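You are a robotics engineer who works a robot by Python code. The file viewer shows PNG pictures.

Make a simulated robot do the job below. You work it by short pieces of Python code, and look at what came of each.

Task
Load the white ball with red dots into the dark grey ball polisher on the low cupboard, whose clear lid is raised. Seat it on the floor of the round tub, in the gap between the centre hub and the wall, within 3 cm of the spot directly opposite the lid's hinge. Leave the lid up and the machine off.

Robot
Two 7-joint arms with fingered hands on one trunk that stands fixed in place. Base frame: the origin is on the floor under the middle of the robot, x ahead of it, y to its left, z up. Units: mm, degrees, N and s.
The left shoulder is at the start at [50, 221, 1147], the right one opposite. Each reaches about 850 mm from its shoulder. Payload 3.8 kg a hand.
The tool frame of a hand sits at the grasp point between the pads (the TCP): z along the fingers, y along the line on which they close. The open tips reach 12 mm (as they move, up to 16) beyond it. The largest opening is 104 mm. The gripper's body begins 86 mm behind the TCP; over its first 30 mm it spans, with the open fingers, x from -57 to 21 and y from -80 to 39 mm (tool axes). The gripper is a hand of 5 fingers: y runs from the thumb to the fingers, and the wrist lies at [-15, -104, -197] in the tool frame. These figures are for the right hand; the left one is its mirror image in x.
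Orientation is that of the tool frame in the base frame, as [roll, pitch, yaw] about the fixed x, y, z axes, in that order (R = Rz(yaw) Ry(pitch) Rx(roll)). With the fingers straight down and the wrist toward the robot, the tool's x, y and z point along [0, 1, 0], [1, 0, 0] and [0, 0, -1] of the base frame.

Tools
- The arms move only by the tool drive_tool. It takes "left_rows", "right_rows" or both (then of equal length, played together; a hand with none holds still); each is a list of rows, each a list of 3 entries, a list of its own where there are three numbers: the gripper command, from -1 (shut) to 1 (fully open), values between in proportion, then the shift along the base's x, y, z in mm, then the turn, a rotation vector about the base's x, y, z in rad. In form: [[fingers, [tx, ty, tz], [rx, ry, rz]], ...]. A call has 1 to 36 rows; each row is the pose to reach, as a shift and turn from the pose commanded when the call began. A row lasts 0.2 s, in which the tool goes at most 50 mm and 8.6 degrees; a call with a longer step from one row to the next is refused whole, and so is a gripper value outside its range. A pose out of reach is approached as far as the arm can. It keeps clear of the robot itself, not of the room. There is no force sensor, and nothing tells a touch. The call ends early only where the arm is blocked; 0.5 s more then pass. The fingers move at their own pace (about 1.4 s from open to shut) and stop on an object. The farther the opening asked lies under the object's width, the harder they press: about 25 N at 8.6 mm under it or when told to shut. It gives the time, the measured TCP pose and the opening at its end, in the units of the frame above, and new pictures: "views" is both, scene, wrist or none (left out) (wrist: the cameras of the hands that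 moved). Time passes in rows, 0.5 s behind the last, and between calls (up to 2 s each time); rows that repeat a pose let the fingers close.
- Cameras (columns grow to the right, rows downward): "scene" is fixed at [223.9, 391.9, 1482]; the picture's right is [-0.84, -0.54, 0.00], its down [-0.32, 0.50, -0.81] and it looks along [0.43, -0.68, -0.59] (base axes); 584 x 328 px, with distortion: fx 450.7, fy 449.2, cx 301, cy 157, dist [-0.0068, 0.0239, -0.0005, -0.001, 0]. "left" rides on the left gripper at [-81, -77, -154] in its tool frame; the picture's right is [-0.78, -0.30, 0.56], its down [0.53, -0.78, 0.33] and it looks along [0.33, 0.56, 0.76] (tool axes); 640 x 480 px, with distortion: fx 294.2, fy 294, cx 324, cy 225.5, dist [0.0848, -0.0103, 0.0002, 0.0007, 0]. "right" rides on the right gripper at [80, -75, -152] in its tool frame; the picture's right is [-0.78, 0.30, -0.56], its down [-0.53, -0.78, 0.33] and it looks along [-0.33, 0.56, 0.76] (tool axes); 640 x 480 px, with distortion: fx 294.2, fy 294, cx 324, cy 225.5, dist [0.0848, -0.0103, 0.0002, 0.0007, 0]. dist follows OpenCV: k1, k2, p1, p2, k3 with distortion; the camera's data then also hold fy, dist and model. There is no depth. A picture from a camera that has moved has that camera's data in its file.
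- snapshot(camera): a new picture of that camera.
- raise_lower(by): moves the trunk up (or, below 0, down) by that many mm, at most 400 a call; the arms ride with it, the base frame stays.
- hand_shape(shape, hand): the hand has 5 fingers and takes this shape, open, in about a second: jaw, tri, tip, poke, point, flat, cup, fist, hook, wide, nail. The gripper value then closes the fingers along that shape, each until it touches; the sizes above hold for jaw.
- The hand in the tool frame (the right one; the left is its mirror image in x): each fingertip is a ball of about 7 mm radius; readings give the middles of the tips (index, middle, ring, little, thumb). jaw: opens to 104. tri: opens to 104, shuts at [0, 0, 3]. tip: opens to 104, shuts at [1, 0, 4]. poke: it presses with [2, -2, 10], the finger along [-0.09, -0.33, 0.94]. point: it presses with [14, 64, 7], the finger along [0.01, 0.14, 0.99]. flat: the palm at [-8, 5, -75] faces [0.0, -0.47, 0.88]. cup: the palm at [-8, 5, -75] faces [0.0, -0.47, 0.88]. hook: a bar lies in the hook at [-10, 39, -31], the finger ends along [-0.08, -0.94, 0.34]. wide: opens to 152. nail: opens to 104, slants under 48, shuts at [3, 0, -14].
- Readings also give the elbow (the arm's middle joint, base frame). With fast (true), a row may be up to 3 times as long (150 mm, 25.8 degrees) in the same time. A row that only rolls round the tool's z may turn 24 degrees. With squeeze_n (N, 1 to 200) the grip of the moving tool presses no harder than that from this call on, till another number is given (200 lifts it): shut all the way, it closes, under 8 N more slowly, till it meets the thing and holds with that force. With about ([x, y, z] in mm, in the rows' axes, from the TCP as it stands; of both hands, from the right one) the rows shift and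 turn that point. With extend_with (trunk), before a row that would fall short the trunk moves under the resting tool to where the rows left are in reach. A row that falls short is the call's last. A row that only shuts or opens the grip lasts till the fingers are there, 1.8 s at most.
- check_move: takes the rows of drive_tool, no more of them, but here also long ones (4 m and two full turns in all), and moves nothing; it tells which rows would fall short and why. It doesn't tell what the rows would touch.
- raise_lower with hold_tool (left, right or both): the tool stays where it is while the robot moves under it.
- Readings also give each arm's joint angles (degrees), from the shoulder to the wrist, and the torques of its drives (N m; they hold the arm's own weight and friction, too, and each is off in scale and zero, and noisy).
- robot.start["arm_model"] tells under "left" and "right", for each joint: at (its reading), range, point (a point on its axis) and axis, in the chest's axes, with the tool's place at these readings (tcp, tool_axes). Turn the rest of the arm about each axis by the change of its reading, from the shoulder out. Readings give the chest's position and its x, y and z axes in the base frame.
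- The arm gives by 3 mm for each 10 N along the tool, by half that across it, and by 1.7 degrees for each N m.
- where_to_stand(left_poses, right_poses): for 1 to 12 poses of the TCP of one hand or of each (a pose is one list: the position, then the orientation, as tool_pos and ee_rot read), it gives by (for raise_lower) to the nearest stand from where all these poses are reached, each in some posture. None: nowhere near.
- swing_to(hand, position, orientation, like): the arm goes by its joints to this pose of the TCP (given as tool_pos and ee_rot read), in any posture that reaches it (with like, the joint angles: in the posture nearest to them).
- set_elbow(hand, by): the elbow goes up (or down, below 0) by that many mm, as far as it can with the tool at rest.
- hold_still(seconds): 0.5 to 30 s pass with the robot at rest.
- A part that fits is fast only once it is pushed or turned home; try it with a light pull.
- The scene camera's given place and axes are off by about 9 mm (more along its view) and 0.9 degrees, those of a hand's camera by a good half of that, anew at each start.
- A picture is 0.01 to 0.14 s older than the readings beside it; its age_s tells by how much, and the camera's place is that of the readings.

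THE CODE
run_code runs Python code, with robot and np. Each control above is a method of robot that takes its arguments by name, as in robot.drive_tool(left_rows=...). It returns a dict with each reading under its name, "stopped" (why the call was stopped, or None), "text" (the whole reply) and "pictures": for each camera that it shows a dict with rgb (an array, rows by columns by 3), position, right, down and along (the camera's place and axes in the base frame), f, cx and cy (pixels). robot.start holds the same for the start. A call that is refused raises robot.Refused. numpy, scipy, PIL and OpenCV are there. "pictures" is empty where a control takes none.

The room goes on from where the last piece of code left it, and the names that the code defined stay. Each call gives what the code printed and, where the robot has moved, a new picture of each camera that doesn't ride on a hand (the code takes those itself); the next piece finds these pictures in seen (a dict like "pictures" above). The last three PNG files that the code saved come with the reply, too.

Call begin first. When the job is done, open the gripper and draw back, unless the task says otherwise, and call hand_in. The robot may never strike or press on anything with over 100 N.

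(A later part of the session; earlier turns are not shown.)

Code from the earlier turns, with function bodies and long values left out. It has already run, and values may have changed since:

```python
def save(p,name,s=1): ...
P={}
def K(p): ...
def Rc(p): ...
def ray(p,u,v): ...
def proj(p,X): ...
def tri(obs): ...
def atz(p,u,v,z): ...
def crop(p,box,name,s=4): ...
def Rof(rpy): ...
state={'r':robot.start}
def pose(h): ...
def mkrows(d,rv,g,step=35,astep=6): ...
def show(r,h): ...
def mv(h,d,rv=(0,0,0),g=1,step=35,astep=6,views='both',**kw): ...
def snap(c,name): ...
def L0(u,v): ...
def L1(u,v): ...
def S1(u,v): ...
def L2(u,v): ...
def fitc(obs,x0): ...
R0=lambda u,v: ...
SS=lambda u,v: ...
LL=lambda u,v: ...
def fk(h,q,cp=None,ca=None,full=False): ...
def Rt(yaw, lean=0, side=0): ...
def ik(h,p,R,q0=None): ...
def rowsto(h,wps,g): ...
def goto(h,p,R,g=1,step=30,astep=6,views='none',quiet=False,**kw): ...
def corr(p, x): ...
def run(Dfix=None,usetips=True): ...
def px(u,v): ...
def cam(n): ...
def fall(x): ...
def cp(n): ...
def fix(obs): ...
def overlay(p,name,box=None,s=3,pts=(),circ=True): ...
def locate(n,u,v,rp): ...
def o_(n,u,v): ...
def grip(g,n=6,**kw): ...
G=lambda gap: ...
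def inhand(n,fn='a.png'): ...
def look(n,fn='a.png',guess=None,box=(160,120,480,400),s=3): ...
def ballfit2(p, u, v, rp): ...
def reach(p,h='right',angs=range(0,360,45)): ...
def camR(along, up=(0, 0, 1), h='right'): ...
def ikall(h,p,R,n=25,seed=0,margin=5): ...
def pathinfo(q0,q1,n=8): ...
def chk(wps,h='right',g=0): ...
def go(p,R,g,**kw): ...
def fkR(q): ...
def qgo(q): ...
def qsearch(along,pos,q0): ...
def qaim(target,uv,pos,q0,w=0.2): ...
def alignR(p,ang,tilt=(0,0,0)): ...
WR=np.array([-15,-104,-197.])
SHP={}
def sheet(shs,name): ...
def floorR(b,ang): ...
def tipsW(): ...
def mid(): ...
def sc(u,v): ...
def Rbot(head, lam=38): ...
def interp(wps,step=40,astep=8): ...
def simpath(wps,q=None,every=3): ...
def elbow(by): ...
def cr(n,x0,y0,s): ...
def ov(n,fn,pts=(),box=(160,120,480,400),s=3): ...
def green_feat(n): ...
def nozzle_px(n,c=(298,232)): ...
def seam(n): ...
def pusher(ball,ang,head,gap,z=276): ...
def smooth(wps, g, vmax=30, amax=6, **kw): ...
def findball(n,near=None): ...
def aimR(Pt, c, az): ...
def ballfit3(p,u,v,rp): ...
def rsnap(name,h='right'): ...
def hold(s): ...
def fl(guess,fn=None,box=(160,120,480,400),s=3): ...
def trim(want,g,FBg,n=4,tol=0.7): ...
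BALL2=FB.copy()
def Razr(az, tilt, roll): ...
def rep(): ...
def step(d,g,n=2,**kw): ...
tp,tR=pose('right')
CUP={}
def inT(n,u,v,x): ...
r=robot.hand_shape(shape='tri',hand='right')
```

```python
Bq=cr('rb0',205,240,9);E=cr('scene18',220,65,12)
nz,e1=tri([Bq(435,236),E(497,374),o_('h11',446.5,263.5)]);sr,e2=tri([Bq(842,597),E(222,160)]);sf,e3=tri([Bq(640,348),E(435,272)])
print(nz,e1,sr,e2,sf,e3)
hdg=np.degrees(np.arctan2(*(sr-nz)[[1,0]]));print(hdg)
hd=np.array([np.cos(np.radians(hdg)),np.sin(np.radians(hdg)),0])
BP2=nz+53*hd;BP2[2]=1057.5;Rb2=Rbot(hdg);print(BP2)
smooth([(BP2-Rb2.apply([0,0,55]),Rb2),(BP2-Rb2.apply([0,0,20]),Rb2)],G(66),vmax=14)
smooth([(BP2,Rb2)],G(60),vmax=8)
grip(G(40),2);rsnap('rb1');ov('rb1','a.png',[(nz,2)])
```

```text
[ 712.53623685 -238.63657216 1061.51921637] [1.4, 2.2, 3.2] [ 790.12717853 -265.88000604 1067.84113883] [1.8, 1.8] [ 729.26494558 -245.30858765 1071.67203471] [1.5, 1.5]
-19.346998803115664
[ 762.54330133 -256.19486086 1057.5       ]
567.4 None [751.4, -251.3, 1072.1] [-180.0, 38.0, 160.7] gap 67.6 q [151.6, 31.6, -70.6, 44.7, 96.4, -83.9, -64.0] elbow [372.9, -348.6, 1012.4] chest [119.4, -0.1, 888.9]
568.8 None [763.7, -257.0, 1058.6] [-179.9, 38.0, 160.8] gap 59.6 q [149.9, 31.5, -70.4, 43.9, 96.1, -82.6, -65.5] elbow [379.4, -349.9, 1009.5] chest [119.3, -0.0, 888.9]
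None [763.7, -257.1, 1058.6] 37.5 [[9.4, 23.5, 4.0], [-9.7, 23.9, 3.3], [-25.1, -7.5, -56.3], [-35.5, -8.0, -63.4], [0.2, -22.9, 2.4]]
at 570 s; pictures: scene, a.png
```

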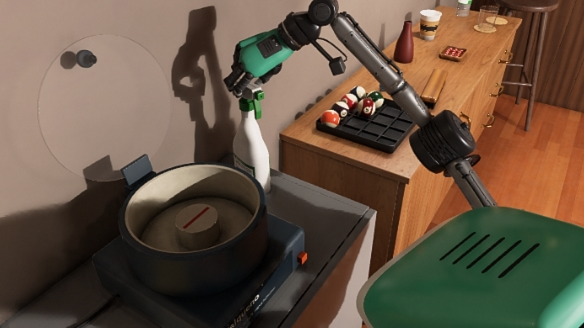

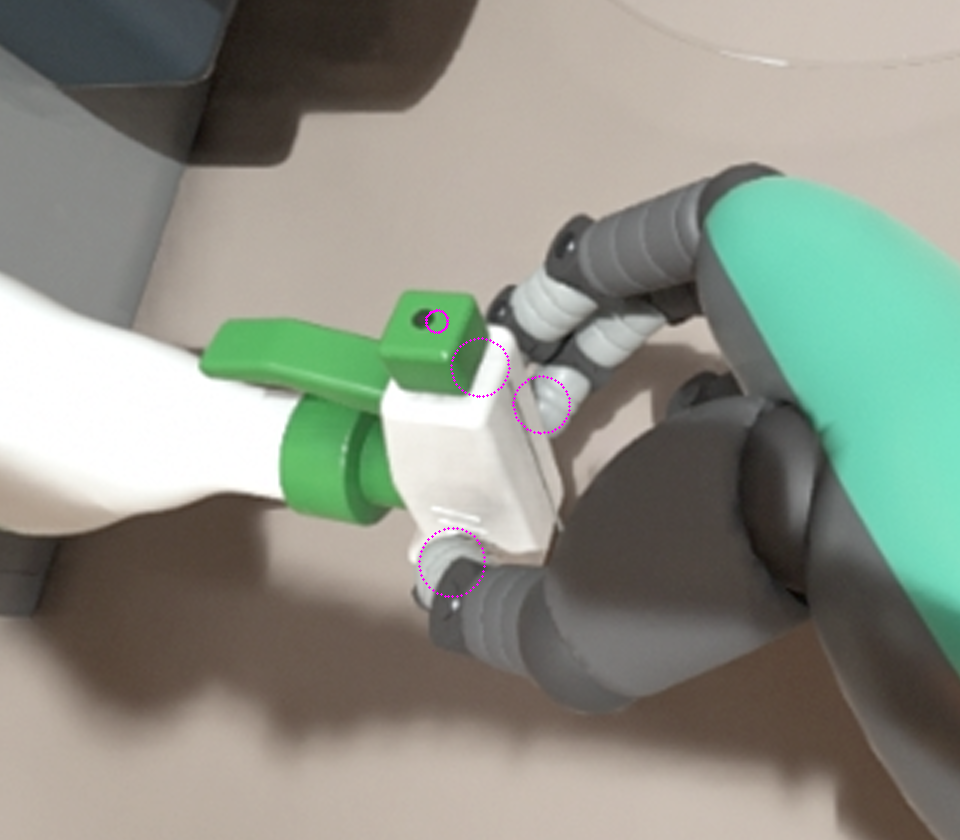

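```python
grip(-1,3,squeeze_n=200);hold(0.5);rsnap('hb0');print(nozzle_px('hb0',(300,230)),state['r']['right_joint torques'])
path1=[([755,-290,1078],Rbot(-22)),([700,-452,1072],Rbot(-31)),([735,-462,850],Rbot(-42)),([735,-465,600],Rbot(-50)),([685,-460,365],Rbot(-50)),([450,-455,365],Rbot(-45)),([330,-480,365],Rbot(10)),([200,-500,365],Rbot(60)),([0,-480,365],Rbot(90)),([-265,-402,350],Rbot(90)),([-265,-402,277],Rbot(90)),([100,-402,277],Rbot(90)),([100,-420,350],Rbot(90)),([364,-325,330],Rbot(90)),([364,-325,255],Rbot(90))]
print(chk(path1,g=-1))
qq=simpath([pose('right')]+path1,every=6)
```

```text
None [764.0, -256.9, 1058.4] 20.2 [[8.9, 18.4, 4.5], [-9.3, 18.1, 3.1], [-25.7, -7.5, -61.2], [-36.6, -8.4, -67.3], [0.0, -15.6, 1.3]]
[299.88 227.76] [15.76, -0.87, 5.12, 0.9, 0.01, 0.8, 0.04]
True
[ 755. -290. 1078.] [153  31 -71  37  95 -85 -68] 0.0 elbow [ 373. -347. 1018.] wrist [ 617. -351. 1239.] cam [ 584. -305. 1145.]
[ 706. -454. 1035.] [151  53 -71  52  93 -86 -68] 0.0 elbow [ 320. -437.  977.] wrist [ 555. -481. 1204.] cam [ 531. -431. 1109.]
[ 735. -462.  814.] [128  72 -81  82  88 -55 -49] 0.0 elbow [ 270. -490.  888.] wrist [ 586. -463.  978.] cam [ 571. -408.  885.]
[ 735. -465.  600.] [109  72 -92  85  67 -27 -26] 0.0 elbow [ 269. -490.  844.] wrist [ 586. -445.  766.] cam [ 579. -389.  672.]
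[ 692. -461.  399.] [ 73  61 -75  70  27  -9   3] 0.0 elbow [ 271. -463.  751.] wrist [ 543. -446.  565.] cam [ 536. -391.  471.]
[ 489. -456.  365.] [-9 61 -2 99 -7 -5 12] 0.0 elbow [  85. -476.  740.] wrist [ 338. -451.  531.] cam [ 326. -397.  436.]
[ 364. -473.  365.] [-34  66  14  87 -18  42  -2] 0.0 elbow [  64. -491.  795.] wrist [ 247. -566.  531.] cam [ 204. -533.  437.]
[ 256. -491.  365.] [-24  74  -1  69 -35  75 -25] 0.0 elbow [ 104. -502.  798.] wrist [ 238. -640.  531.] cam [ 183. -647.  436.]
[ 100. -490.  365.] [-50  78   7  76 -51  72 -50] 0.0 elbow [ 102. -507.  831.] wrist [ 166. -621.  528.] cam [ 123. -658.  435.]
[-114. -447.  359.] [-61  64   2  82 -70  54 -63] 0.0 elbow [  26. -484.  843.] wrist [  -7. -556.  524.] cam [ -37. -603.  429.]
[-265. -402.  277.] [-28  37 -16  39 -81  54 -86] 0.0 elbow [ -35. -390.  721.] wrist [-157. -515.  441.] cam [-186. -562.  347.]
[ -46. -402.  277.] [-31  57 -14  76 -84  61 -50] 0.0 elbow [  22. -462.  766.] wrist [  57. -512.  442.] cam [  27. -558.  347.]
[ 100. -420.  350.] [-42  68  10  92 -80  74 -36] 0.0 elbow [  62. -494.  810.] wrist [ 202. -532.  514.] cam [ 172. -579.  420.]
[ 298. -349.  335.] [ 16  56 -18  83 -92  97 -17] 0.0 elbow [ 137. -458.  696.] wrist [ 402. -460.  501.] cam [ 373. -507.  407.]
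[ 364. -325.  255.] [  42   37  -30   49 -105   97  -27] 0.0 elbow [ 226. -385.  636.] wrist [ 470. -437.  421.] cam [ 441. -484.  327.]
at 573 s; pictures: scene
```

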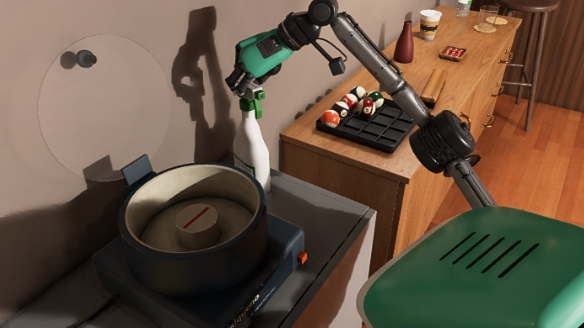

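```python
hold(2);print(state['r']['right_finger_gap'],state['r']['right_fingertips'])
step([0,0,12],-1,5);rsnap('hb1');print(nozzle_px('hb1',(300,230)),green_feat('hb1'),state['r']['right_joint torques'],state['r']['right_finger_gap'],state['r']['right_tool_pos'])
for i in range(2):
    hold(6);rsnap('hb2');print(nozzle_px('hb2',(300,230)),green_feat('hb2'),state['r']['right_joint torques'],state['r']['right_finger_gap'])
crop(P['hb2'],(260,200,380,330),'a.png',7)
```

```text
20.0 [[8.9, 18.4, 4.5], [-9.3, 18.1, 3.1], [-25.4, -5.4, -65.2], [-38.0, -4.7, -69.7], [0.0, -15.6, 1.3]]
[300.04 227.71] (np.float64(275.05), np.float64(252.5), 3552, np.int64(226)) [20.7, -2.05, 6.95, 2.0, 0.31, 1.9, -0.01] 18.9 [762.9, -257.4, 1070.0]
[298.26 234.07] (np.float64(273.15), np.float64(256.33), 3529, np.int64(223)) [20.45, -2.02, 6.79, 1.71, 0.31, 1.97, -0.09] 18.3
[299.69 230.05] (np.float64(274.0), np.float64(254.05), 3569, np.int64(224)) [20.33, -1.61, 6.84, 1.51, 0.31, 1.95, -0.07] 18.5
at 589 s; pictures: scene, a.png
```

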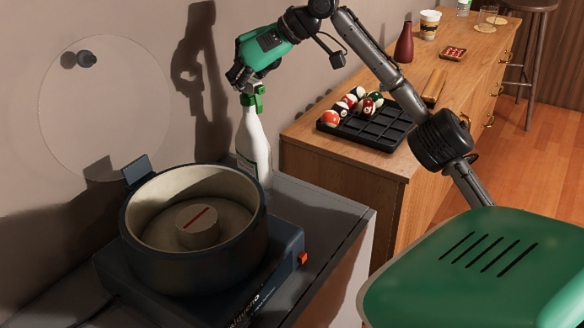

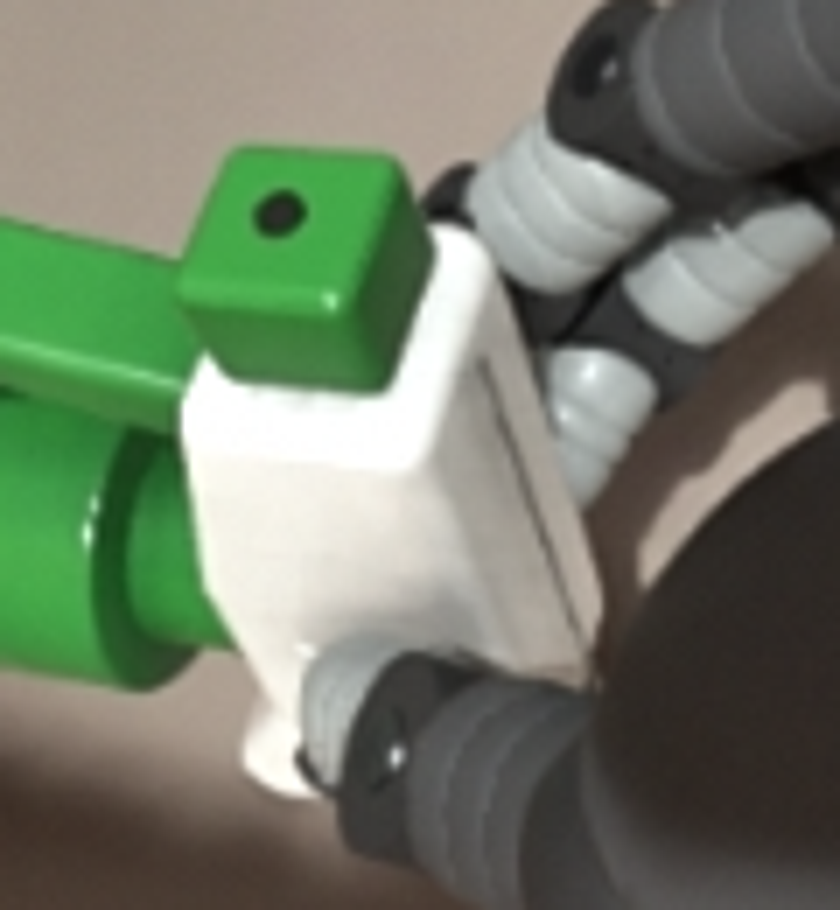

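```python
print('table foot',atz(*o_('rg3',625,615),0),atz(*o_('rg3',620,630),0))
smooth(path1[:2],-1,vmax=20)
smooth(path1[2:4],-1)
smooth(path1[4:6],-1)
smooth(path1[6:9],-1,vmax=26,amax=5)
rsnap('hb3');print(nozzle_px('hb3',(299,232)),green_feat('hb3'));save(P['hb3'],'a.png',1.5)
```

```text
table foot [-1709.26098742 -1138.54137057     0.        ] [-1777.42723989 -1117.66588898     0.        ]
591.9 None [698.6, -452.6, 1071.2] [-179.9, 38.2, 149.2] gap 18.5 q [154.8, 47.6, -70.1, 42.6, 91.8, -89.9, -72.2] elbow [327.6, -421.0, 1004.7] chest [118.6, -0.8, 893.5]
596.9 None [735.0, -465.4, 600.0] [180.0, 37.8, 129.8] gap 18.6 q [109.8, 72.5, -92.7, 85.1, 67.3, -27.6, -26.0] elbow [265.4, -488.0, 843.8] chest [121.2, -0.0, 887.5]
601.9 None [451.5, -454.0, 364.5] [-180.0, 38.0, 134.8] gap 18.6 q [-19.5, 57.2, 6.0, 102.9, -23.0, -3.2, 24.3] elbow [51.3, -468.3, 745.9] chest [120.8, -0.0, 887.5]
608.7 None [-0.4, -478.8, 366.2] [179.5, 38.4, -90.2] gap 18.6 q [-57.0, 63.3, 18.4, 84.1, -78.3, 72.1, -53.3] elbow [32.8, -485.1, 833.7] chest [121.0, -0.3, 886.9]
[297.8  230.96] (np.float64(281.28), np.float64(243.25), 1858, np.int64(242))
at 609 s; pictures: scene, a.png
```

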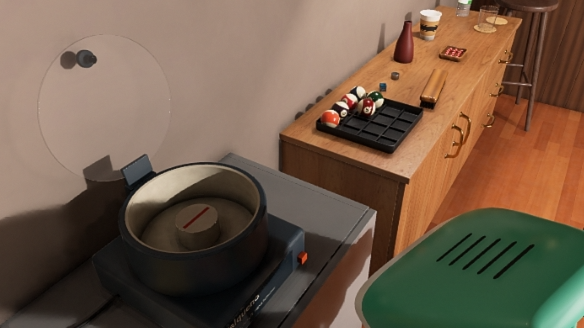

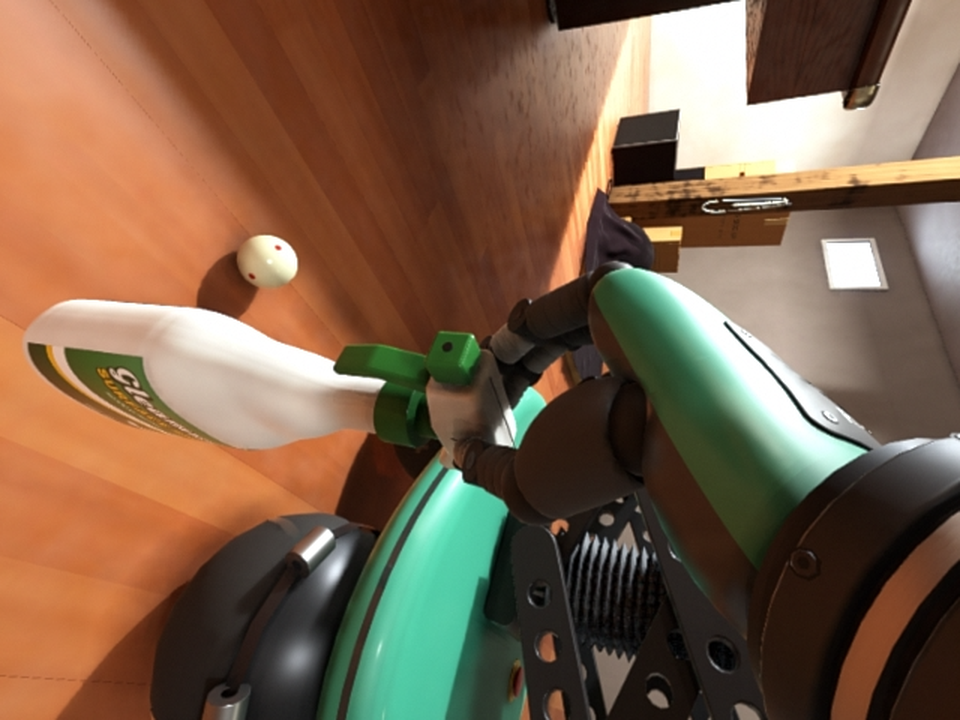

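```python
def near(n,g,tol=120):
    c=[x for x in findball(n) if np.linalg.norm(x[0]-np.array(g))<tol];c.sort(key=lambda x:np.linalg.norm(x[0]-np.array(g)))
    if not c: return None
    p=cp(n);rp=294*28.6/np.dot(c[0][0]-p['position'],p['along'])
    try:
        b,k,m=ballfit3(p,c[0][1][0],c[0][1][1],rp);return atz(p,b[0],b[1],28.6)
    except Exception: return c[0][0]
print(near('hb3',BALL2))
Rk=Rbot(90);p,u=pusher(BALL2,-1,90,18,276);print(p)
smooth([([-150,-440,355],Rk),(p+[0,0,75],Rk)],-1,vmax=26)
smooth([(p,Rk)],-1,vmax=18)
smooth([(p+u*125,Rk)],-1,vmax=20)
smooth([(p+u*125+[0,-30,75],Rk),([130,-500,360],Rk)],-1,vmax=28)
rsnap('hb4');print(nozzle_px('hb4',(298,232)),near('hb4',[0,-400,28.6],200));save(P['hb4'],'a.png',1.5)
```

```text
[-204.7352222  -389.95375939   28.6       ]
[-265.22624404 -394.88918053  276.        ]
612.0 None [-266.1, -395.4, 352.3] [179.9, 37.8, -90.0] gap 18.6 q [-53.9, 38.8, 1.1, 67.4, -88.1, 53.5, -76.4] elbow [-69.0, -404.1, 815.6] chest [120.6, -0.2, 886.9]
614.5 None [-264.8, -394.4, 274.4] [180.0, 38.2, -90.0] gap 18.6 q [-29.8, 33.2, -7.0, 41.0, -90.4, 56.0, -84.7] elbow [-46.1, -376.8, 722.5] chest [120.6, -0.1, 886.9]
617.0 None [-140.3, -398.9, 275.9] [-179.5, 37.8, -89.6] gap 18.5 q [-36.3, 43.9, -5.6, 67.5, -93.4, 60.3, -60.8] elbow [-32.3, -422.7, 761.9] chest [118.0, 0.8, 891.2]
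620.6 None [130.4, -498.5, 360.6] [-179.8, 38.1, -89.8] gap 18.5 q [-29.5, 72.8, 3.3, 76.0, -74.7, 82.4, -46.6] elbow [89.4, -501.4, 802.4] chest [118.5, 0.7, 890.8]
[296.71 231.12] [ -40.27424901 -398.46085057   28.6       ]
at 621 s; pictures: scene, a.png
```

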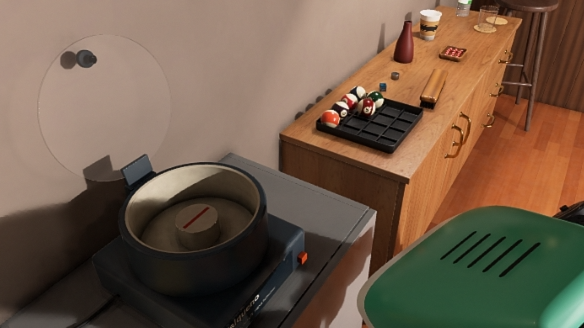

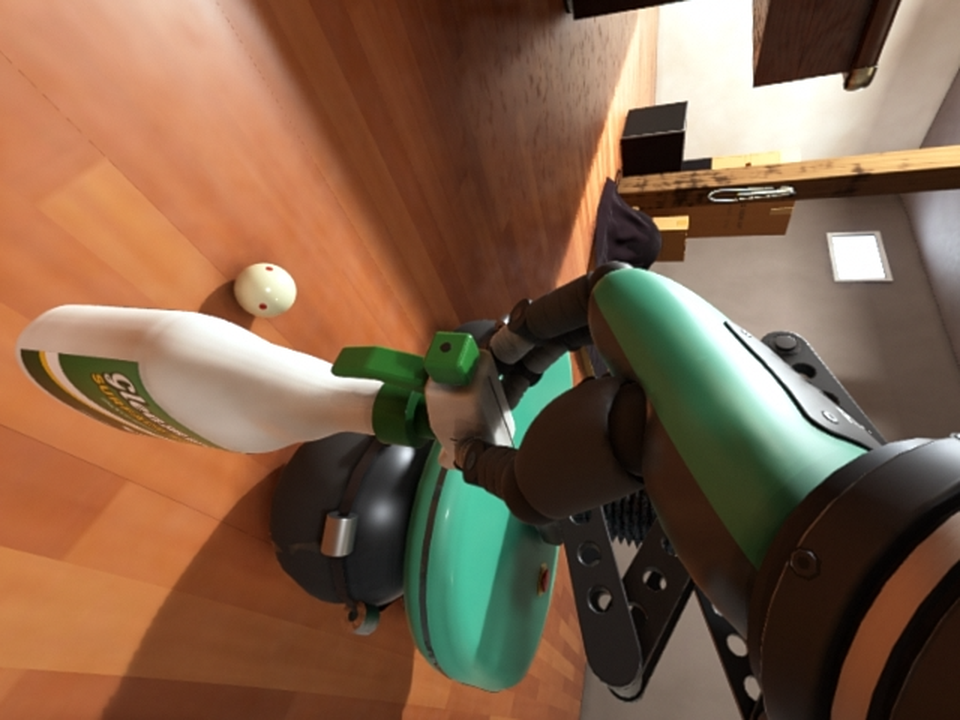

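```python
p,u=pusher([-32,-405,28.6],3,92,22,276);print(p)
Rk=Rbot(92)
smooth([([20,-450,358],Rk),(p+[0,0,75],Rk)],-1,vmax=28)
smooth([(p,Rk)],-1,vmax=18)
smooth([(p+u*160,Rk)],-1,vmax=20)
smooth([(p+u*160+[0,-30,75],Rk),([290,-470,355],Rk)],-1,vmax=28)
rsnap('hb5');print(nozzle_px('hb5',(297,232)),near('hb5',[160,-400,28.6],200));save(P['hb5'],'a.png',1.5)
```

```text
[-111.55207997 -407.16480407  276.        ]
623.6 None [-111.1, -408.0, 351.0] [179.8, 37.9, -88.3] gap 18.5 q [-59.2, 53.3, 7.9, 89.0, -89.0, 59.0, -53.1] elbow [-18.8, -456.1, 839.4] chest [118.8, 1.4, 890.3]
625.5 None [-111.9, -406.6, 274.9] [179.7, 37.8, -88.5] gap 18.5 q [-34.3, 47.6, -7.3, 69.8, -93.2, 61.9, -57.2] elbow [-18.0, -433.5, 760.3] chest [118.8, 1.3, 890.3]
628.4 None [48.7, -398.1, 277.4] [180.0, 38.0, -87.5] gap 18.5 q [-22.9, 55.2, -7.0, 80.8, -94.5, 74.0, -40.1] elbow [35.6, -460.2, 744.9] chest [120.5, -1.3, 887.6]
631.8 None [288.6, -470.3, 354.3] [180.0, 38.2, -88.2] gap 18.1 q [21.0, 61.8, -17.9, 65.2, -91.3, 102.8, -35.8] elbow [160.2, -473.4, 720.8] chest [119.4, -0.3, 889.6]
[295.04 231.99] None
at 632 s; pictures: scene, a.png
```

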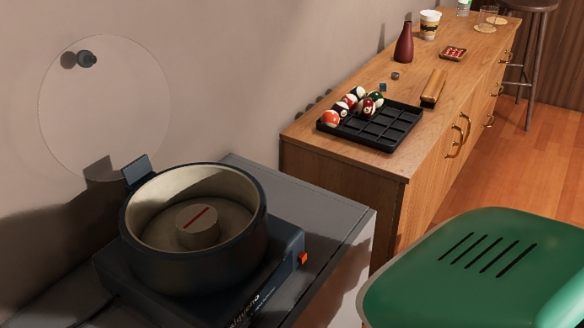

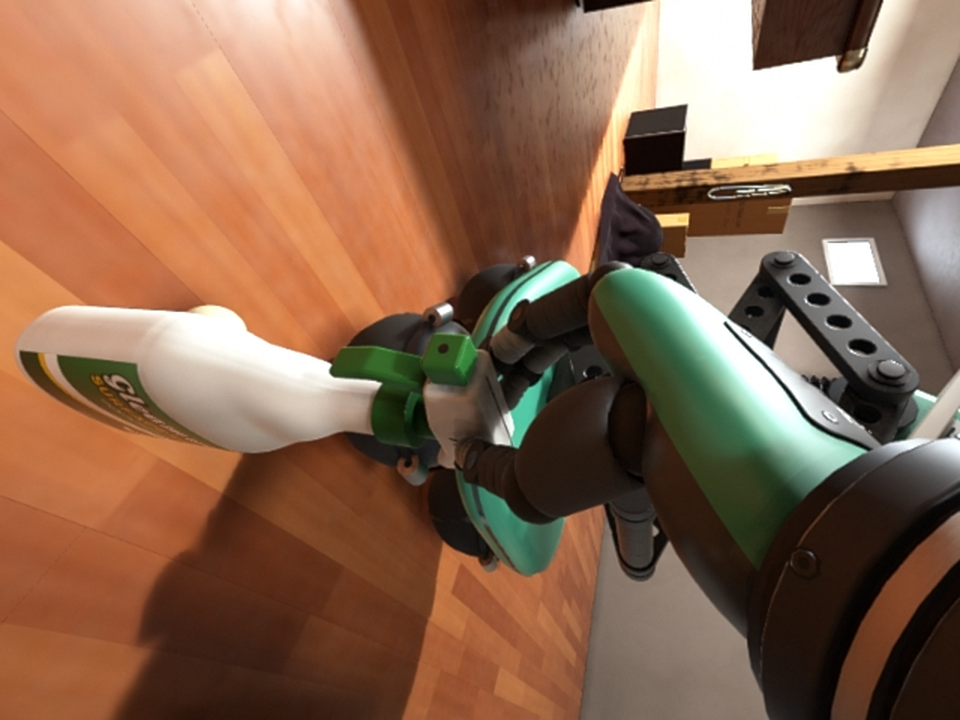

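```python
rsnap('rk0')
print(pose('right'))
print(path1)
```

```text
(array([ 288.6, -470.3,  354.3]), Rotation.from_matrix(array([[ 0.02468436, -0.99950656, -0.01942468],
                            [-0.78546912, -0.03141076,  0.61810325],
                            [-0.6184084 ,  0.        , -0.78585689]])))
[([755, -290, 1078], Rotation.from_matrix(array([[-0.73063085,  0.37460659,  0.57083138],
                            [ 0.29519402,  0.92718385, -0.23063085],
                            [-0.61566148,  0.        , -0.78801075]]))), ([700, -452, 1072], Rotation.from_matrix(array([[-0.67545705,  0.51503807,  0.52772488],
                            [ 0.40585554,  0.8571673 , -0.3170891 ],
                            [-0.61566148,  0.        , -0.78801075]]))), ([735, -462, 850], Rotation.from_matrix(array([[-0.58560611,  0.66913061,  0.45752564],
                            [ 0.52728211,  0.74314483, -0.41195794],
                            [-0.61566148,  0.        , -0.78801075]]))), ([735, -465, 600], Rotation.from_matrix(array([[-0.50652355,  0.76604444,  0.39573957],
                            [ 0.60365126,  0.64278761, -0.47162405],
                            [-0.61566148,  0.        , -0.78801075]]))), ([685, -460, 365], Rotation.from_matrix(array([[-0.50652355,  0.76604444,  0.39573957],
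                            [ 0.60365126,  0.64278761, -0.47162405],
                            [-0.61566148,  0.        , -0.78801075]]))), ([450, -455, 365], Rotation.from_matrix(array([[-0.55720775,  0.70710678,  0.4353384 ],
                            [ 0.55720775,  0.70710678, -0.4353384 ],
                            [-0.61566148,  0.        , -0.78801075]]))), ([330, -480, 365], Rotation.from_matrix(array([[-0.7760391 , -0.17364818,  0.60630819],
                            [-0.13683663,  0.98480775,  0.10690849],
                            [-0.61566148,  0.        , -0.78801075]]))), ([200, -500, 365], Rotation.from_matrix(array([[-0.39400538, -0.8660254 ,  0.30783074],
                            [-0.68243733,  0.5       ,  0.53317848],
                            [-0.61566148,  0.        , -0.78801075]]))), ([0, -480, 365], Rotation.from_matrix(array([[-0.        , -1.        , -0.        ],
                            [-0.78801075, -0.        ,  0.61566148],
                            [-0.61566148,  0.        , -0.78801075]]))), ([-265, -402, 350], Rotation.from_matrix(array([[-0.        , -1.        , -0.        ],
                            [-0.78801075, -0.        ,  0.61566148],
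                            [-0.61566148,  0.        , -0.78801075]]))), ([-265, -402, 277], Rotation.from_matrix(array([[-0.        , -1.        , -0.        ],
                            [-0.78801075, -0.        ,  0.61566148],
                            [-0.61566148,  0.        , -0.78801075]]))), ([100, -402, 277], Rotation.from_matrix(array([[-0.        , -1.        , -0.        ],
                            [-0.78801075, -0.        ,  0.61566148],
                            [-0.61566148,  0.        , -0.78801075]]))), ([100, -420, 350], Rotation.from_matrix(array([[-0.        , -1.        , -0.        ],
                            [-0.78801075, -0.        ,  0.61566148],
                            [-0.61566148,  0.        , -0.78801075]]))), ([364, -325, 330], Rotation.from_matrix(array([[-0.        , -1.        , -0.        ],
                            [-0.78801075, -0.        ,  0.61566148],
                            [-0.61566148,  0.        , -0.78801075]]))), ([364, -325, 255], Rotation.from_matrix(array([[-0.        , -1.        , -0.        ],
                            [-0.78801075, -0.        ,  0.61566148],
                            [-0.61566148,  0.        , -0.78801075]])))]
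at 632 s; pictures: none, as the robot has not moved
```

```python
print(findball('rk0'), nozzle_px('rk0',(295,232)))
save(P['rk0'],'a.png',1.5)
```

```text
[(array([-175.3,  136.2,   28.6]), array([321.3, 241.6]), np.float64(0.5)), (array([-8.1,  9.3, 28.6]), array([292.1, 260.3]), np.float64(0.6)), (array([ 96. , 645.5,  28.6]), array([332.4, 368.8]), np.float64(0.65))] [295.05 232.  ]
at 632 s; pictures: a.png
```

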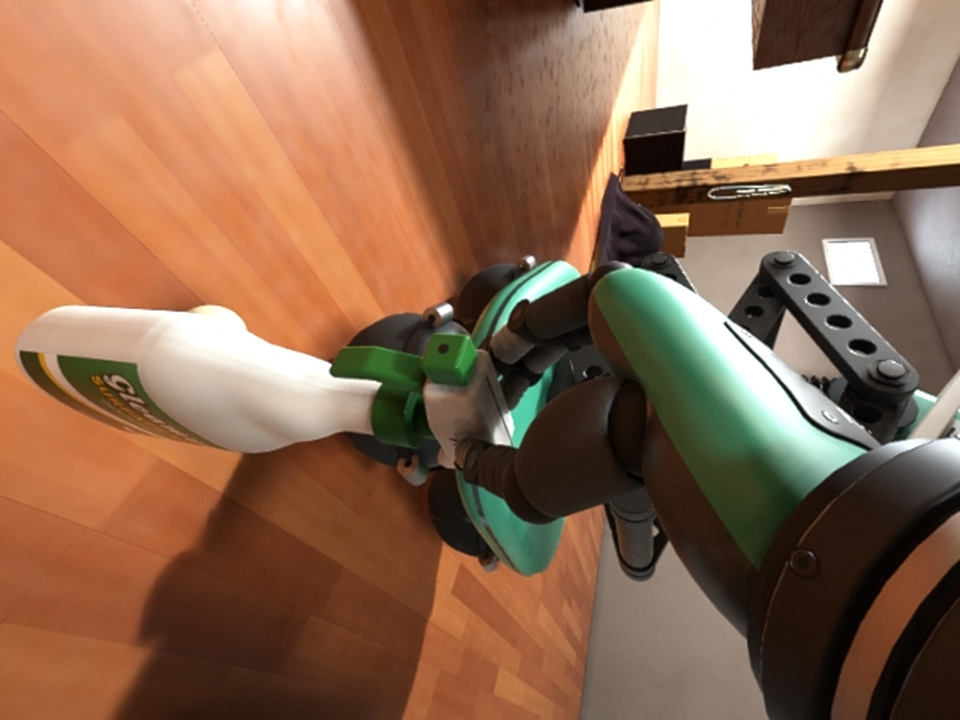

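```python
print(atz(*o_('rk0',213,338),28.6), cp('rk0')['position'])
print(chk([([364,-400,345],Rbot(90)),([364,-325,330],Rbot(90)),([364,-325,258],Rbot(90))],g=-1))
print(state['r']['text'][:1500])
```

```text
[ 209.25897011 -396.29752832   28.6       ] [ 381.08384465 -638.70234908  430.21979153]
True
t: 631.8
left_tool_pos: [499.4, 360.4, 936.0]
left_ee_rot: [-179.8, -0.3, 90.0]
left_finger_gap: 103.7
left_shape: jaw
left_fingertips: [[-6.2, 58.0, 2.5], [10.9, 59.2, 3.6], [28.1, 59.9, -0.6], [43.4, 57.0, -19.7], [-0.9, -58.7, 2.2]]
left_joint angles: [99.8, 71.1, -12.2, 113.5, 82.7, -115.4, 29.1]
left_joint torques: [5.93, 3.6, 3.88, -0.19, -0.26, 0.58, 0.08]
left_elbow: [259.2, 494.6, 859.2]
right_tool_pos: [288.6, -470.3, 354.3]
right_ee_rot: [180.0, 38.2, -88.2]
right_finger_gap: 18.1
right_shape: tri
right_fingertips: [[7.8, 16.4, 4.2], [-9.5, 16.6, 4.0], [-25.2, -4.1, -65.3], [-38.0, -4.7, -69.7], [-1.2, -16.0, 2.3]]
right_joint angles: [21.0, 61.8, -17.9, 65.2, -91.3, 102.8, -35.8]
right_joint torques: [4.23, 14.81, 6.38, 1.67, 0.55, 1.83, -0.02]
right_elbow: [160.2, -473.4, 720.8]
right joints allow a turn about the tool's z of: [40.0, -120.0]
trunk travel left (down, up): [0.0, 456.0]
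chest position: [119.4, -0.3, 889.6]
chest axes: [[0.8571, 0.0004, -0.5151], [0.0, 1.0, 0.0007], [0.5151, -0.0006, 0.8571]]
at 632 s; pictures: scene
```

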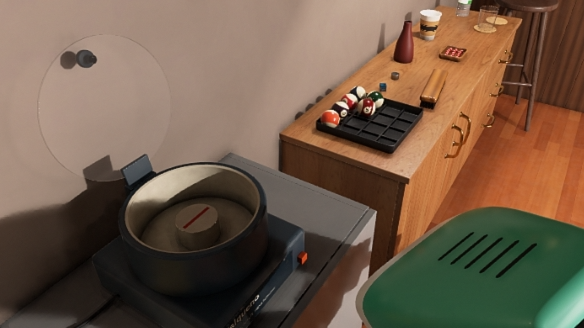

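```python
smooth([([364,-430,350],Rbot(90)),([364,-322,320],Rbot(90)),([364,-322,276],Rbot(90))],-1,vmax=16)
hold(2);rep();rsnap('rk1');print(nozzle_px('rk1',(295,232)));save(P['rk1'],'a.png',1.5)
```

```text
635.9 None [364.3, -322.0, 277.1] [-179.7, 38.3, -89.7] gap 16.7 q [39.7, 41.7, -32.2, 57.8, -99.4, 97.8, -22.3] elbow [214.0, -403.3, 649.2] chest [119.8, 0.5, 889.2]
tcp [364.8, -322.4, 276.7] tipz [266.8 279.4 343.6 355.5 273.3] tips [[10, 16, 5], [-10, 17, 4], [-25, -4, -65], [-37, -5, -72], [1, -16, 3]] T [8.37, 9.09, 5.11, 3.39, 0.97, 1.72, -0.06] q4 57.6
[292.64 230.47]
at 638 s; pictures: scene, a.png
```

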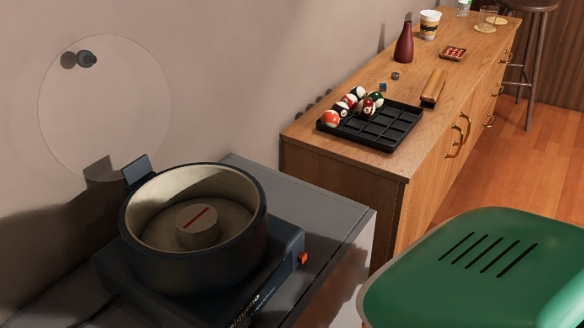

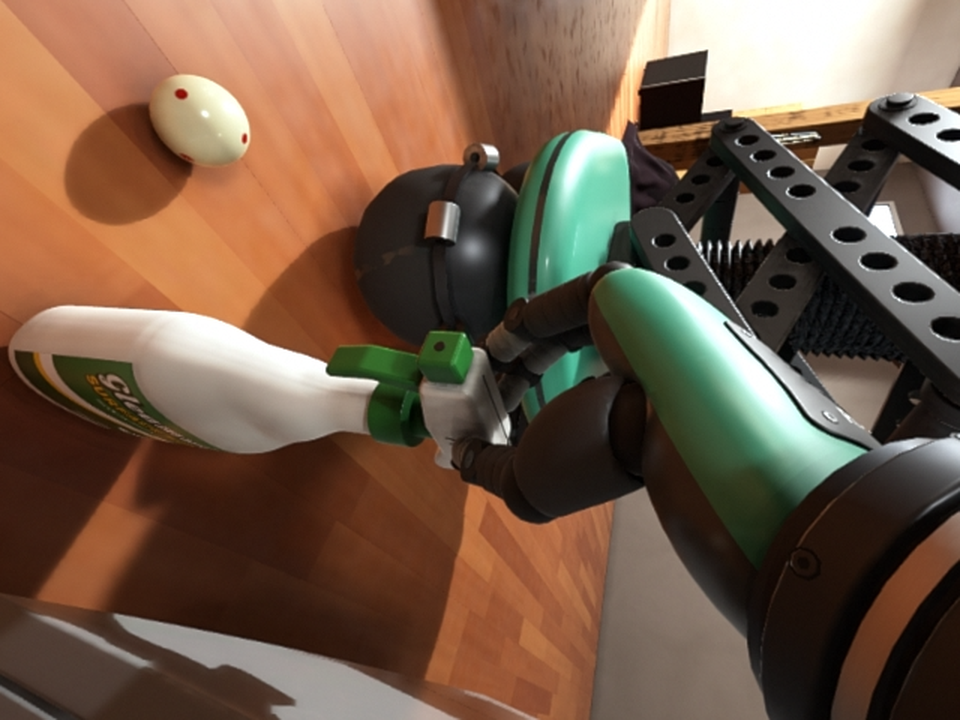

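```python
for i in range(9):
    r=step([0,0,-3],-1,n=2)
    print(r['right_tool_pos'],r['right_joint torques'],r['right_finger_gap'])
    if r['right_joint torques'][5]<1.0 : break
r=hold(0.5);rep();rsnap('rk2');print(nozzle_px('rk2',(293,231)),near('rk2',[209,-396,28.6]));save(P['rk2'],'a.png',1.5)
```

```text
[364.0, -322.7, 273.1] [8.87, 8.89, 4.89, 3.46, 0.97, 1.65, -0.04] 17.2
[364.6, -323.6, 270.1] [7.76, 9.49, 4.9, 3.84, 1.1, 1.63, -0.06] 17.2
[365.4, -321.6, 267.7] [8.86, 8.95, 4.53, 3.56, 0.95, 1.68, -0.05] 17.2
[364.4, -323.5, 264.7] [8.65, 8.71, 4.5, 3.29, 0.92, 1.73, -0.12] 17.1
[363.2, -324.5, 262.1] [7.8, 8.08, 4.06, 2.93, 0.63, 1.13, -0.1] 17.1
[363.9, -325.5, 260.1] [6.38, 6.88, 3.1, 2.0, 0.15, 0.3, -0.01] 17.7
tcp [364.1, -325.4, 260.0] tipz [251.5 262.7 326.9 338.8 260. ] tips [[9, 15, 4], [-10, 17, 4], [-25, -4, -65], [-37, -5, -72], [-2, -17, 2]] T [6.16, 7.07, 3.07, 2.17, 0.1, 0.34, 0.05] q4 51.1
[294.51 236.43] [ 207.44680302 -399.91033189   28.6       ]
at 643 s; pictures: scene, a.png
```

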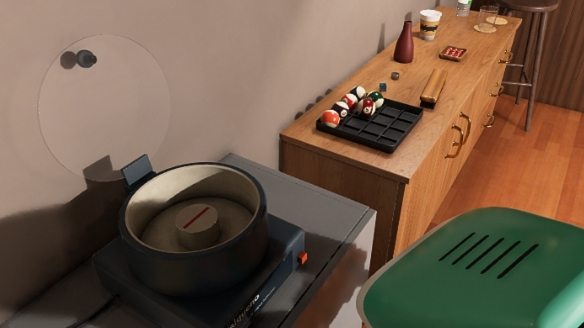

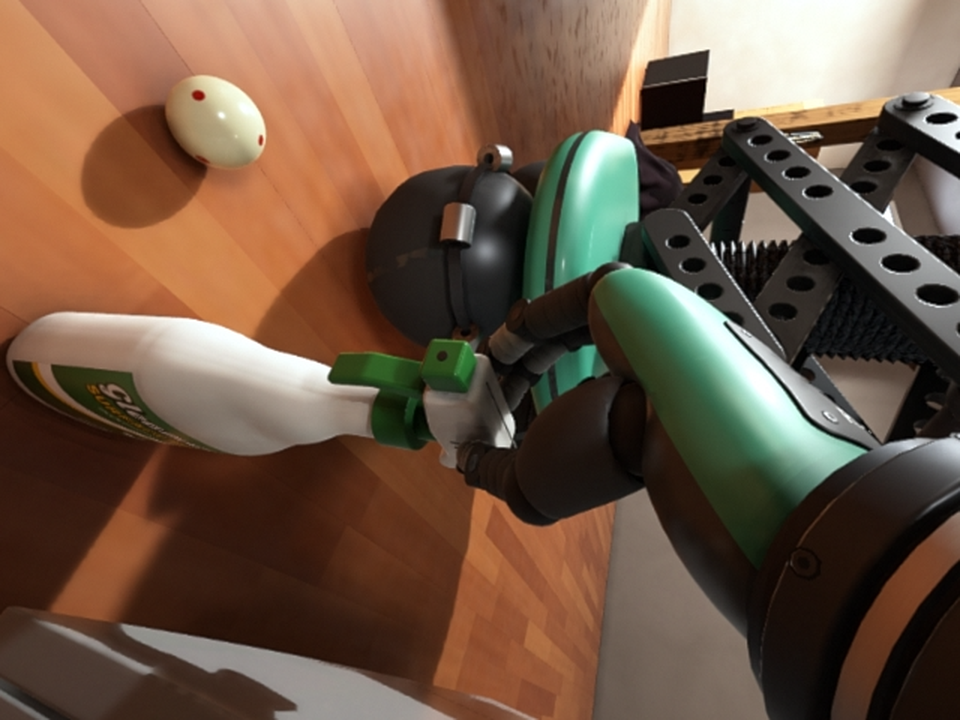

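```python
rows=[[G(g),[0,0,0],[0,0,0]] for g in (18,18,22,22,26,26,30,30,36,36,44,54,66,66)]
r=robot.drive_tool(right_rows=rows,views='none');state['r']=r;rep()
rsnap('rk3');print(nozzle_px('rk3',(294,236)))
BF=pose('right');print(BF[0])
save(P['rk3'],'a.png',1.5)
```

```text
tcp [362.8, -324.1, 256.7] tipz [248.4 258.6 316.5 328.1 254.7] tips [[7, 40, 4], [-10, 39, 5], [-25, -7, -56], [-36, -8, -62], [0, -40, 3]] T [6.64, 8.04, 3.51, 2.47, 0.26, 0.79, 0.07] q4 50.5
[298.07 230.82]
[ 362.8 -324.1  256.7]
at 647 s; pictures: scene, a.png
```

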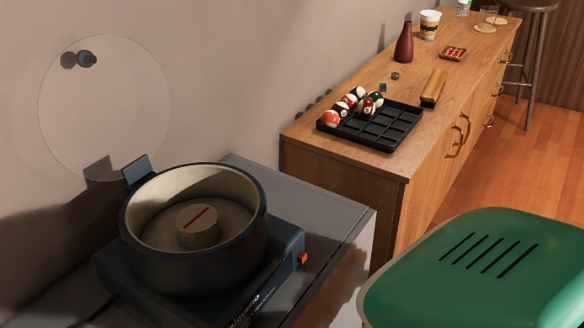

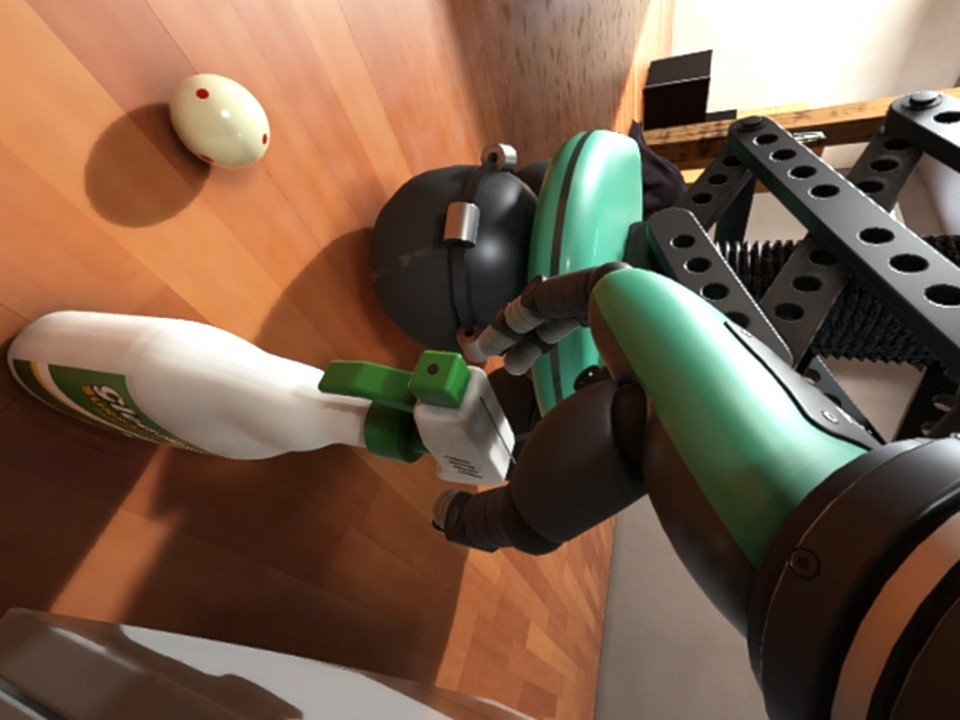

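```python
hold(1.5);rsnap('rk4');save(P['rk4'],'a.png',1.5)
tp,tR=pose('right');z=tR.apply([0,0,1])
smooth([(tp-z*60,tR)],G(66),vmax=15);hold(0.5);rsnap('rk5');save(P['rk5'],'b.png',1.5)
smooth([(tp-z*60+[-90,-40,10],tR)],G(66),vmax=25);hold(0.5);rsnap('rk6');save(P['rk6'],'c.png',1.5)
```

```text
650.5 None [364.7, -360.5, 305.9] [-179.6, 38.2, -89.7] gap 63.3 q [38.7, 47.4, -30.6, 60.5, -96.3, 100.5, -23.6] elbow [202.6, -427.4, 665.9] chest [119.6, 1.1, 889.7]
653.0 None [271.6, -400.5, 314.5] [-179.6, 38.2, -89.7] gap 63.3 q [17.2, 58.5, -22.5, 72.8, -89.5, 93.6, -27.5] elbow [140.9, -464.9, 706.2] chest [118.5, 0.3, 889.6]
at 654 s; pictures: scene, a.png, b.png, c.png
```

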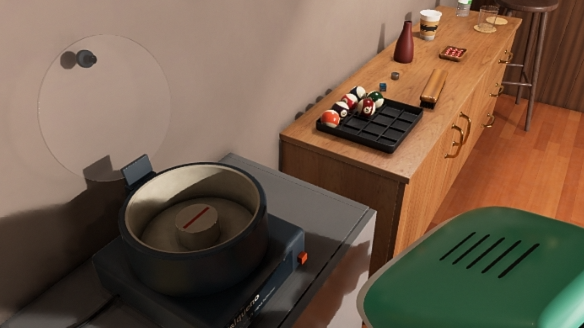

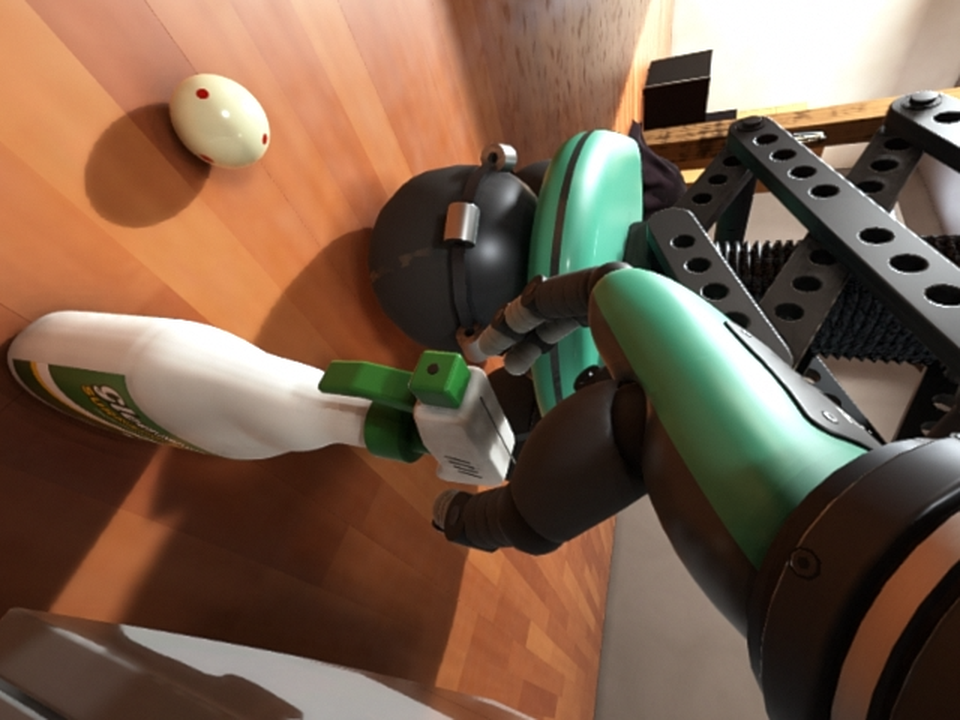

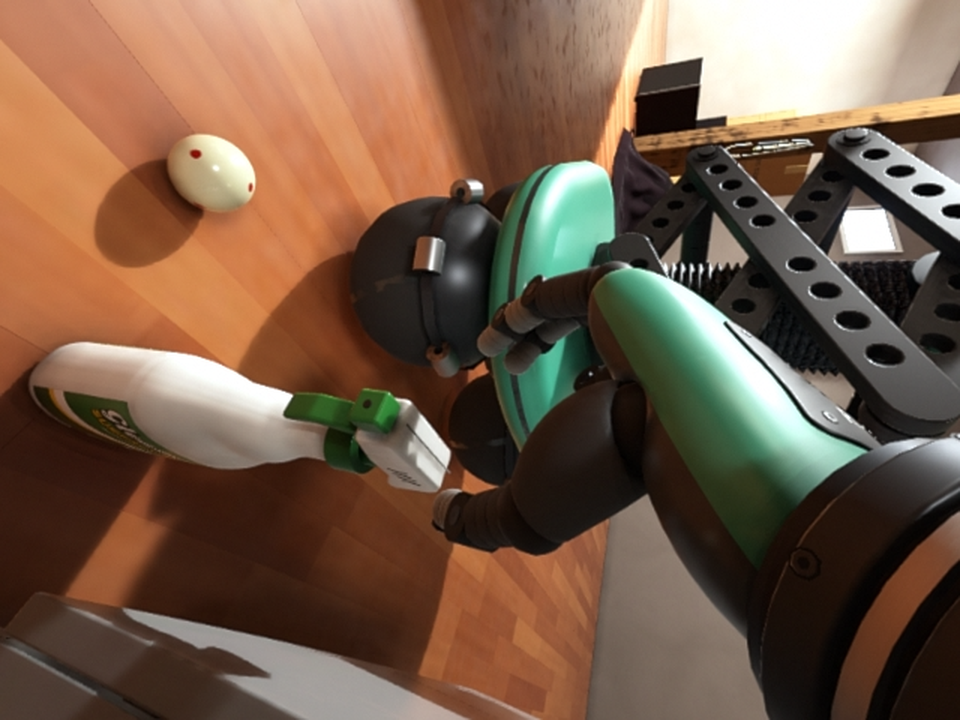

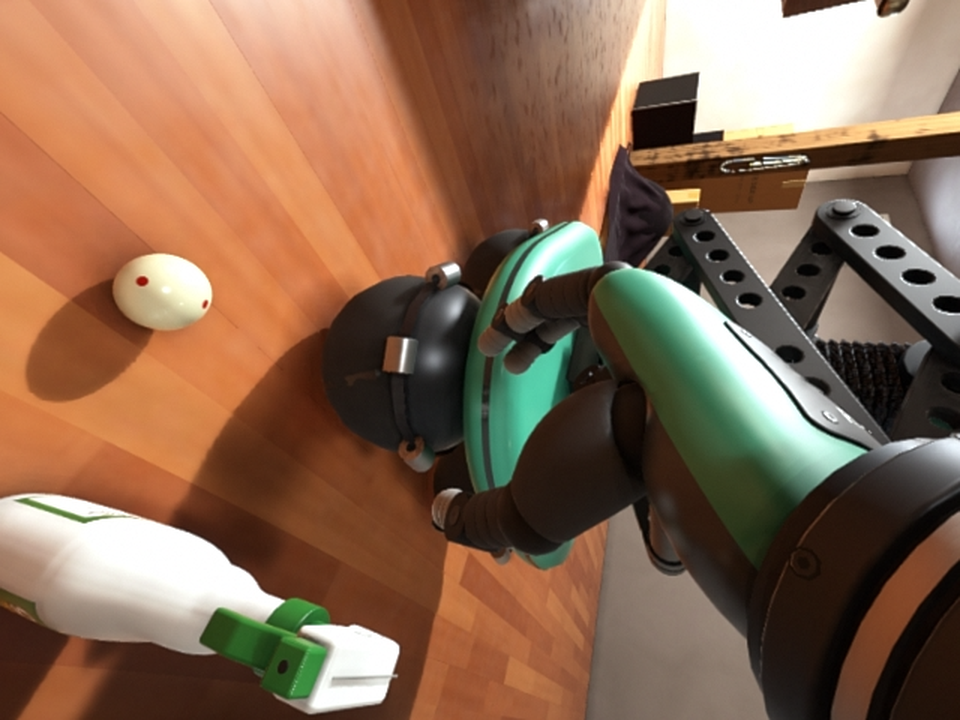

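```python
print(tri([o_('rk4',432,368),o_('rk5',367,404),o_('rk6',283,667)]))
print(tri([o_('rk5',449,469),o_('rk6',397,676)]))
for n in ('rk4','rk5','rk6'): print(near(n,[207,-400,28.6]))
print(CUP);print(SHP.keys() if isinstance(SHP,dict) else SHP)
```

```text
(array([ 378.85181697, -383.07948027,  260.52228926]), [0.3, 0.4, 0.3])
(array([ 373.36114869, -307.09708968,  272.02499995]), [0.2, 0.2])
[ 207.31059543 -400.55334532   28.6       ]
[ 207.18104575 -400.66728606   28.6       ]
[ 209.41975805 -400.33973446   28.6       ]
{-0.5: array([[ 15.5,  71.9,  -4.5],
       [ -9.2,  80.3,   1.1],
       [-34.5,  72.3,  -4.9],
       [-58.4,  53.8, -19.7],
       [ 53.2,  40.7, -35.7]]), -0.7: array([[ 14.8,  65.4,  -3. ],
       [ -9.3,  73.7,   4.2],
       [-34.3,  64.9,  -1.5],
       [-57.6,  48.3, -17.7],
       [ 54.1,  40.4, -33.4]]), -0.85: array([[ 14.4,  61.4,  -1.2],
       [ -8.5,  66.6,   5.6],
       [-33.2,  61.1,   0. ],
       [-55.6,  45.5, -17.4],
       [ 54. ,  41.1, -34.8]]), -1: array([[  7.8,  15.3,  -4.1],
       [-10.6,  16.1,   2.6],
       [-26.5,  12.6,  -2.8],
       [-45.9,   7.1, -18.7],
       [ 50.2,  42.4, -36.1]]), -0.6: array([[ 15.8,  67.8,  -3.5],
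       [-10.7,  76.7,   2.2],
       [-33.6,  68.8,  -1.6],
       [-58. ,  51.8, -19.7],
       [ 53.8,  40.8, -35.2]]), -0.9: array([[ 13.9,  58.6,   0.2],
       [ -9.9,  65.9,   6.3],
       [-32.9,  59.5,   0.9],
       [-55. ,  43.1, -15.8],
       [ 52.8,  39.9, -34.8]]), -0.95: array([[ 14.1,  56.6,  -0.2],
       [-10. ,  63.9,   7.1],
       [-32.7,  56.7,   1.3],
       [-54.9,  42.4, -15.9],
       [ 52.8,  39.9, -34.8]]), -0.975: array([[  8. ,  12.4,  -5.8],
       [-10.6,  14.3,   1.7],
       [-27.8,   9.8,  -3.3],
       [-44.7,   5. , -20.4],
       [ 47.2,  45. , -37.4]]), -0.99: array([[  7.7,  10.3,  -4.9],
       [-10.6,  12.8,   1. ],
       [-26.3,   9.7,  -5.7],
       [-46. ,   7. , -19.1],
       [ 45.6,  45.7, -37.2]])}
dict_keys(['jaw', 'wide', 'cup', 'flat', 'hook', 'fist', 'nail'])
at 654 s; pictures: none, as the robot has not moved
```

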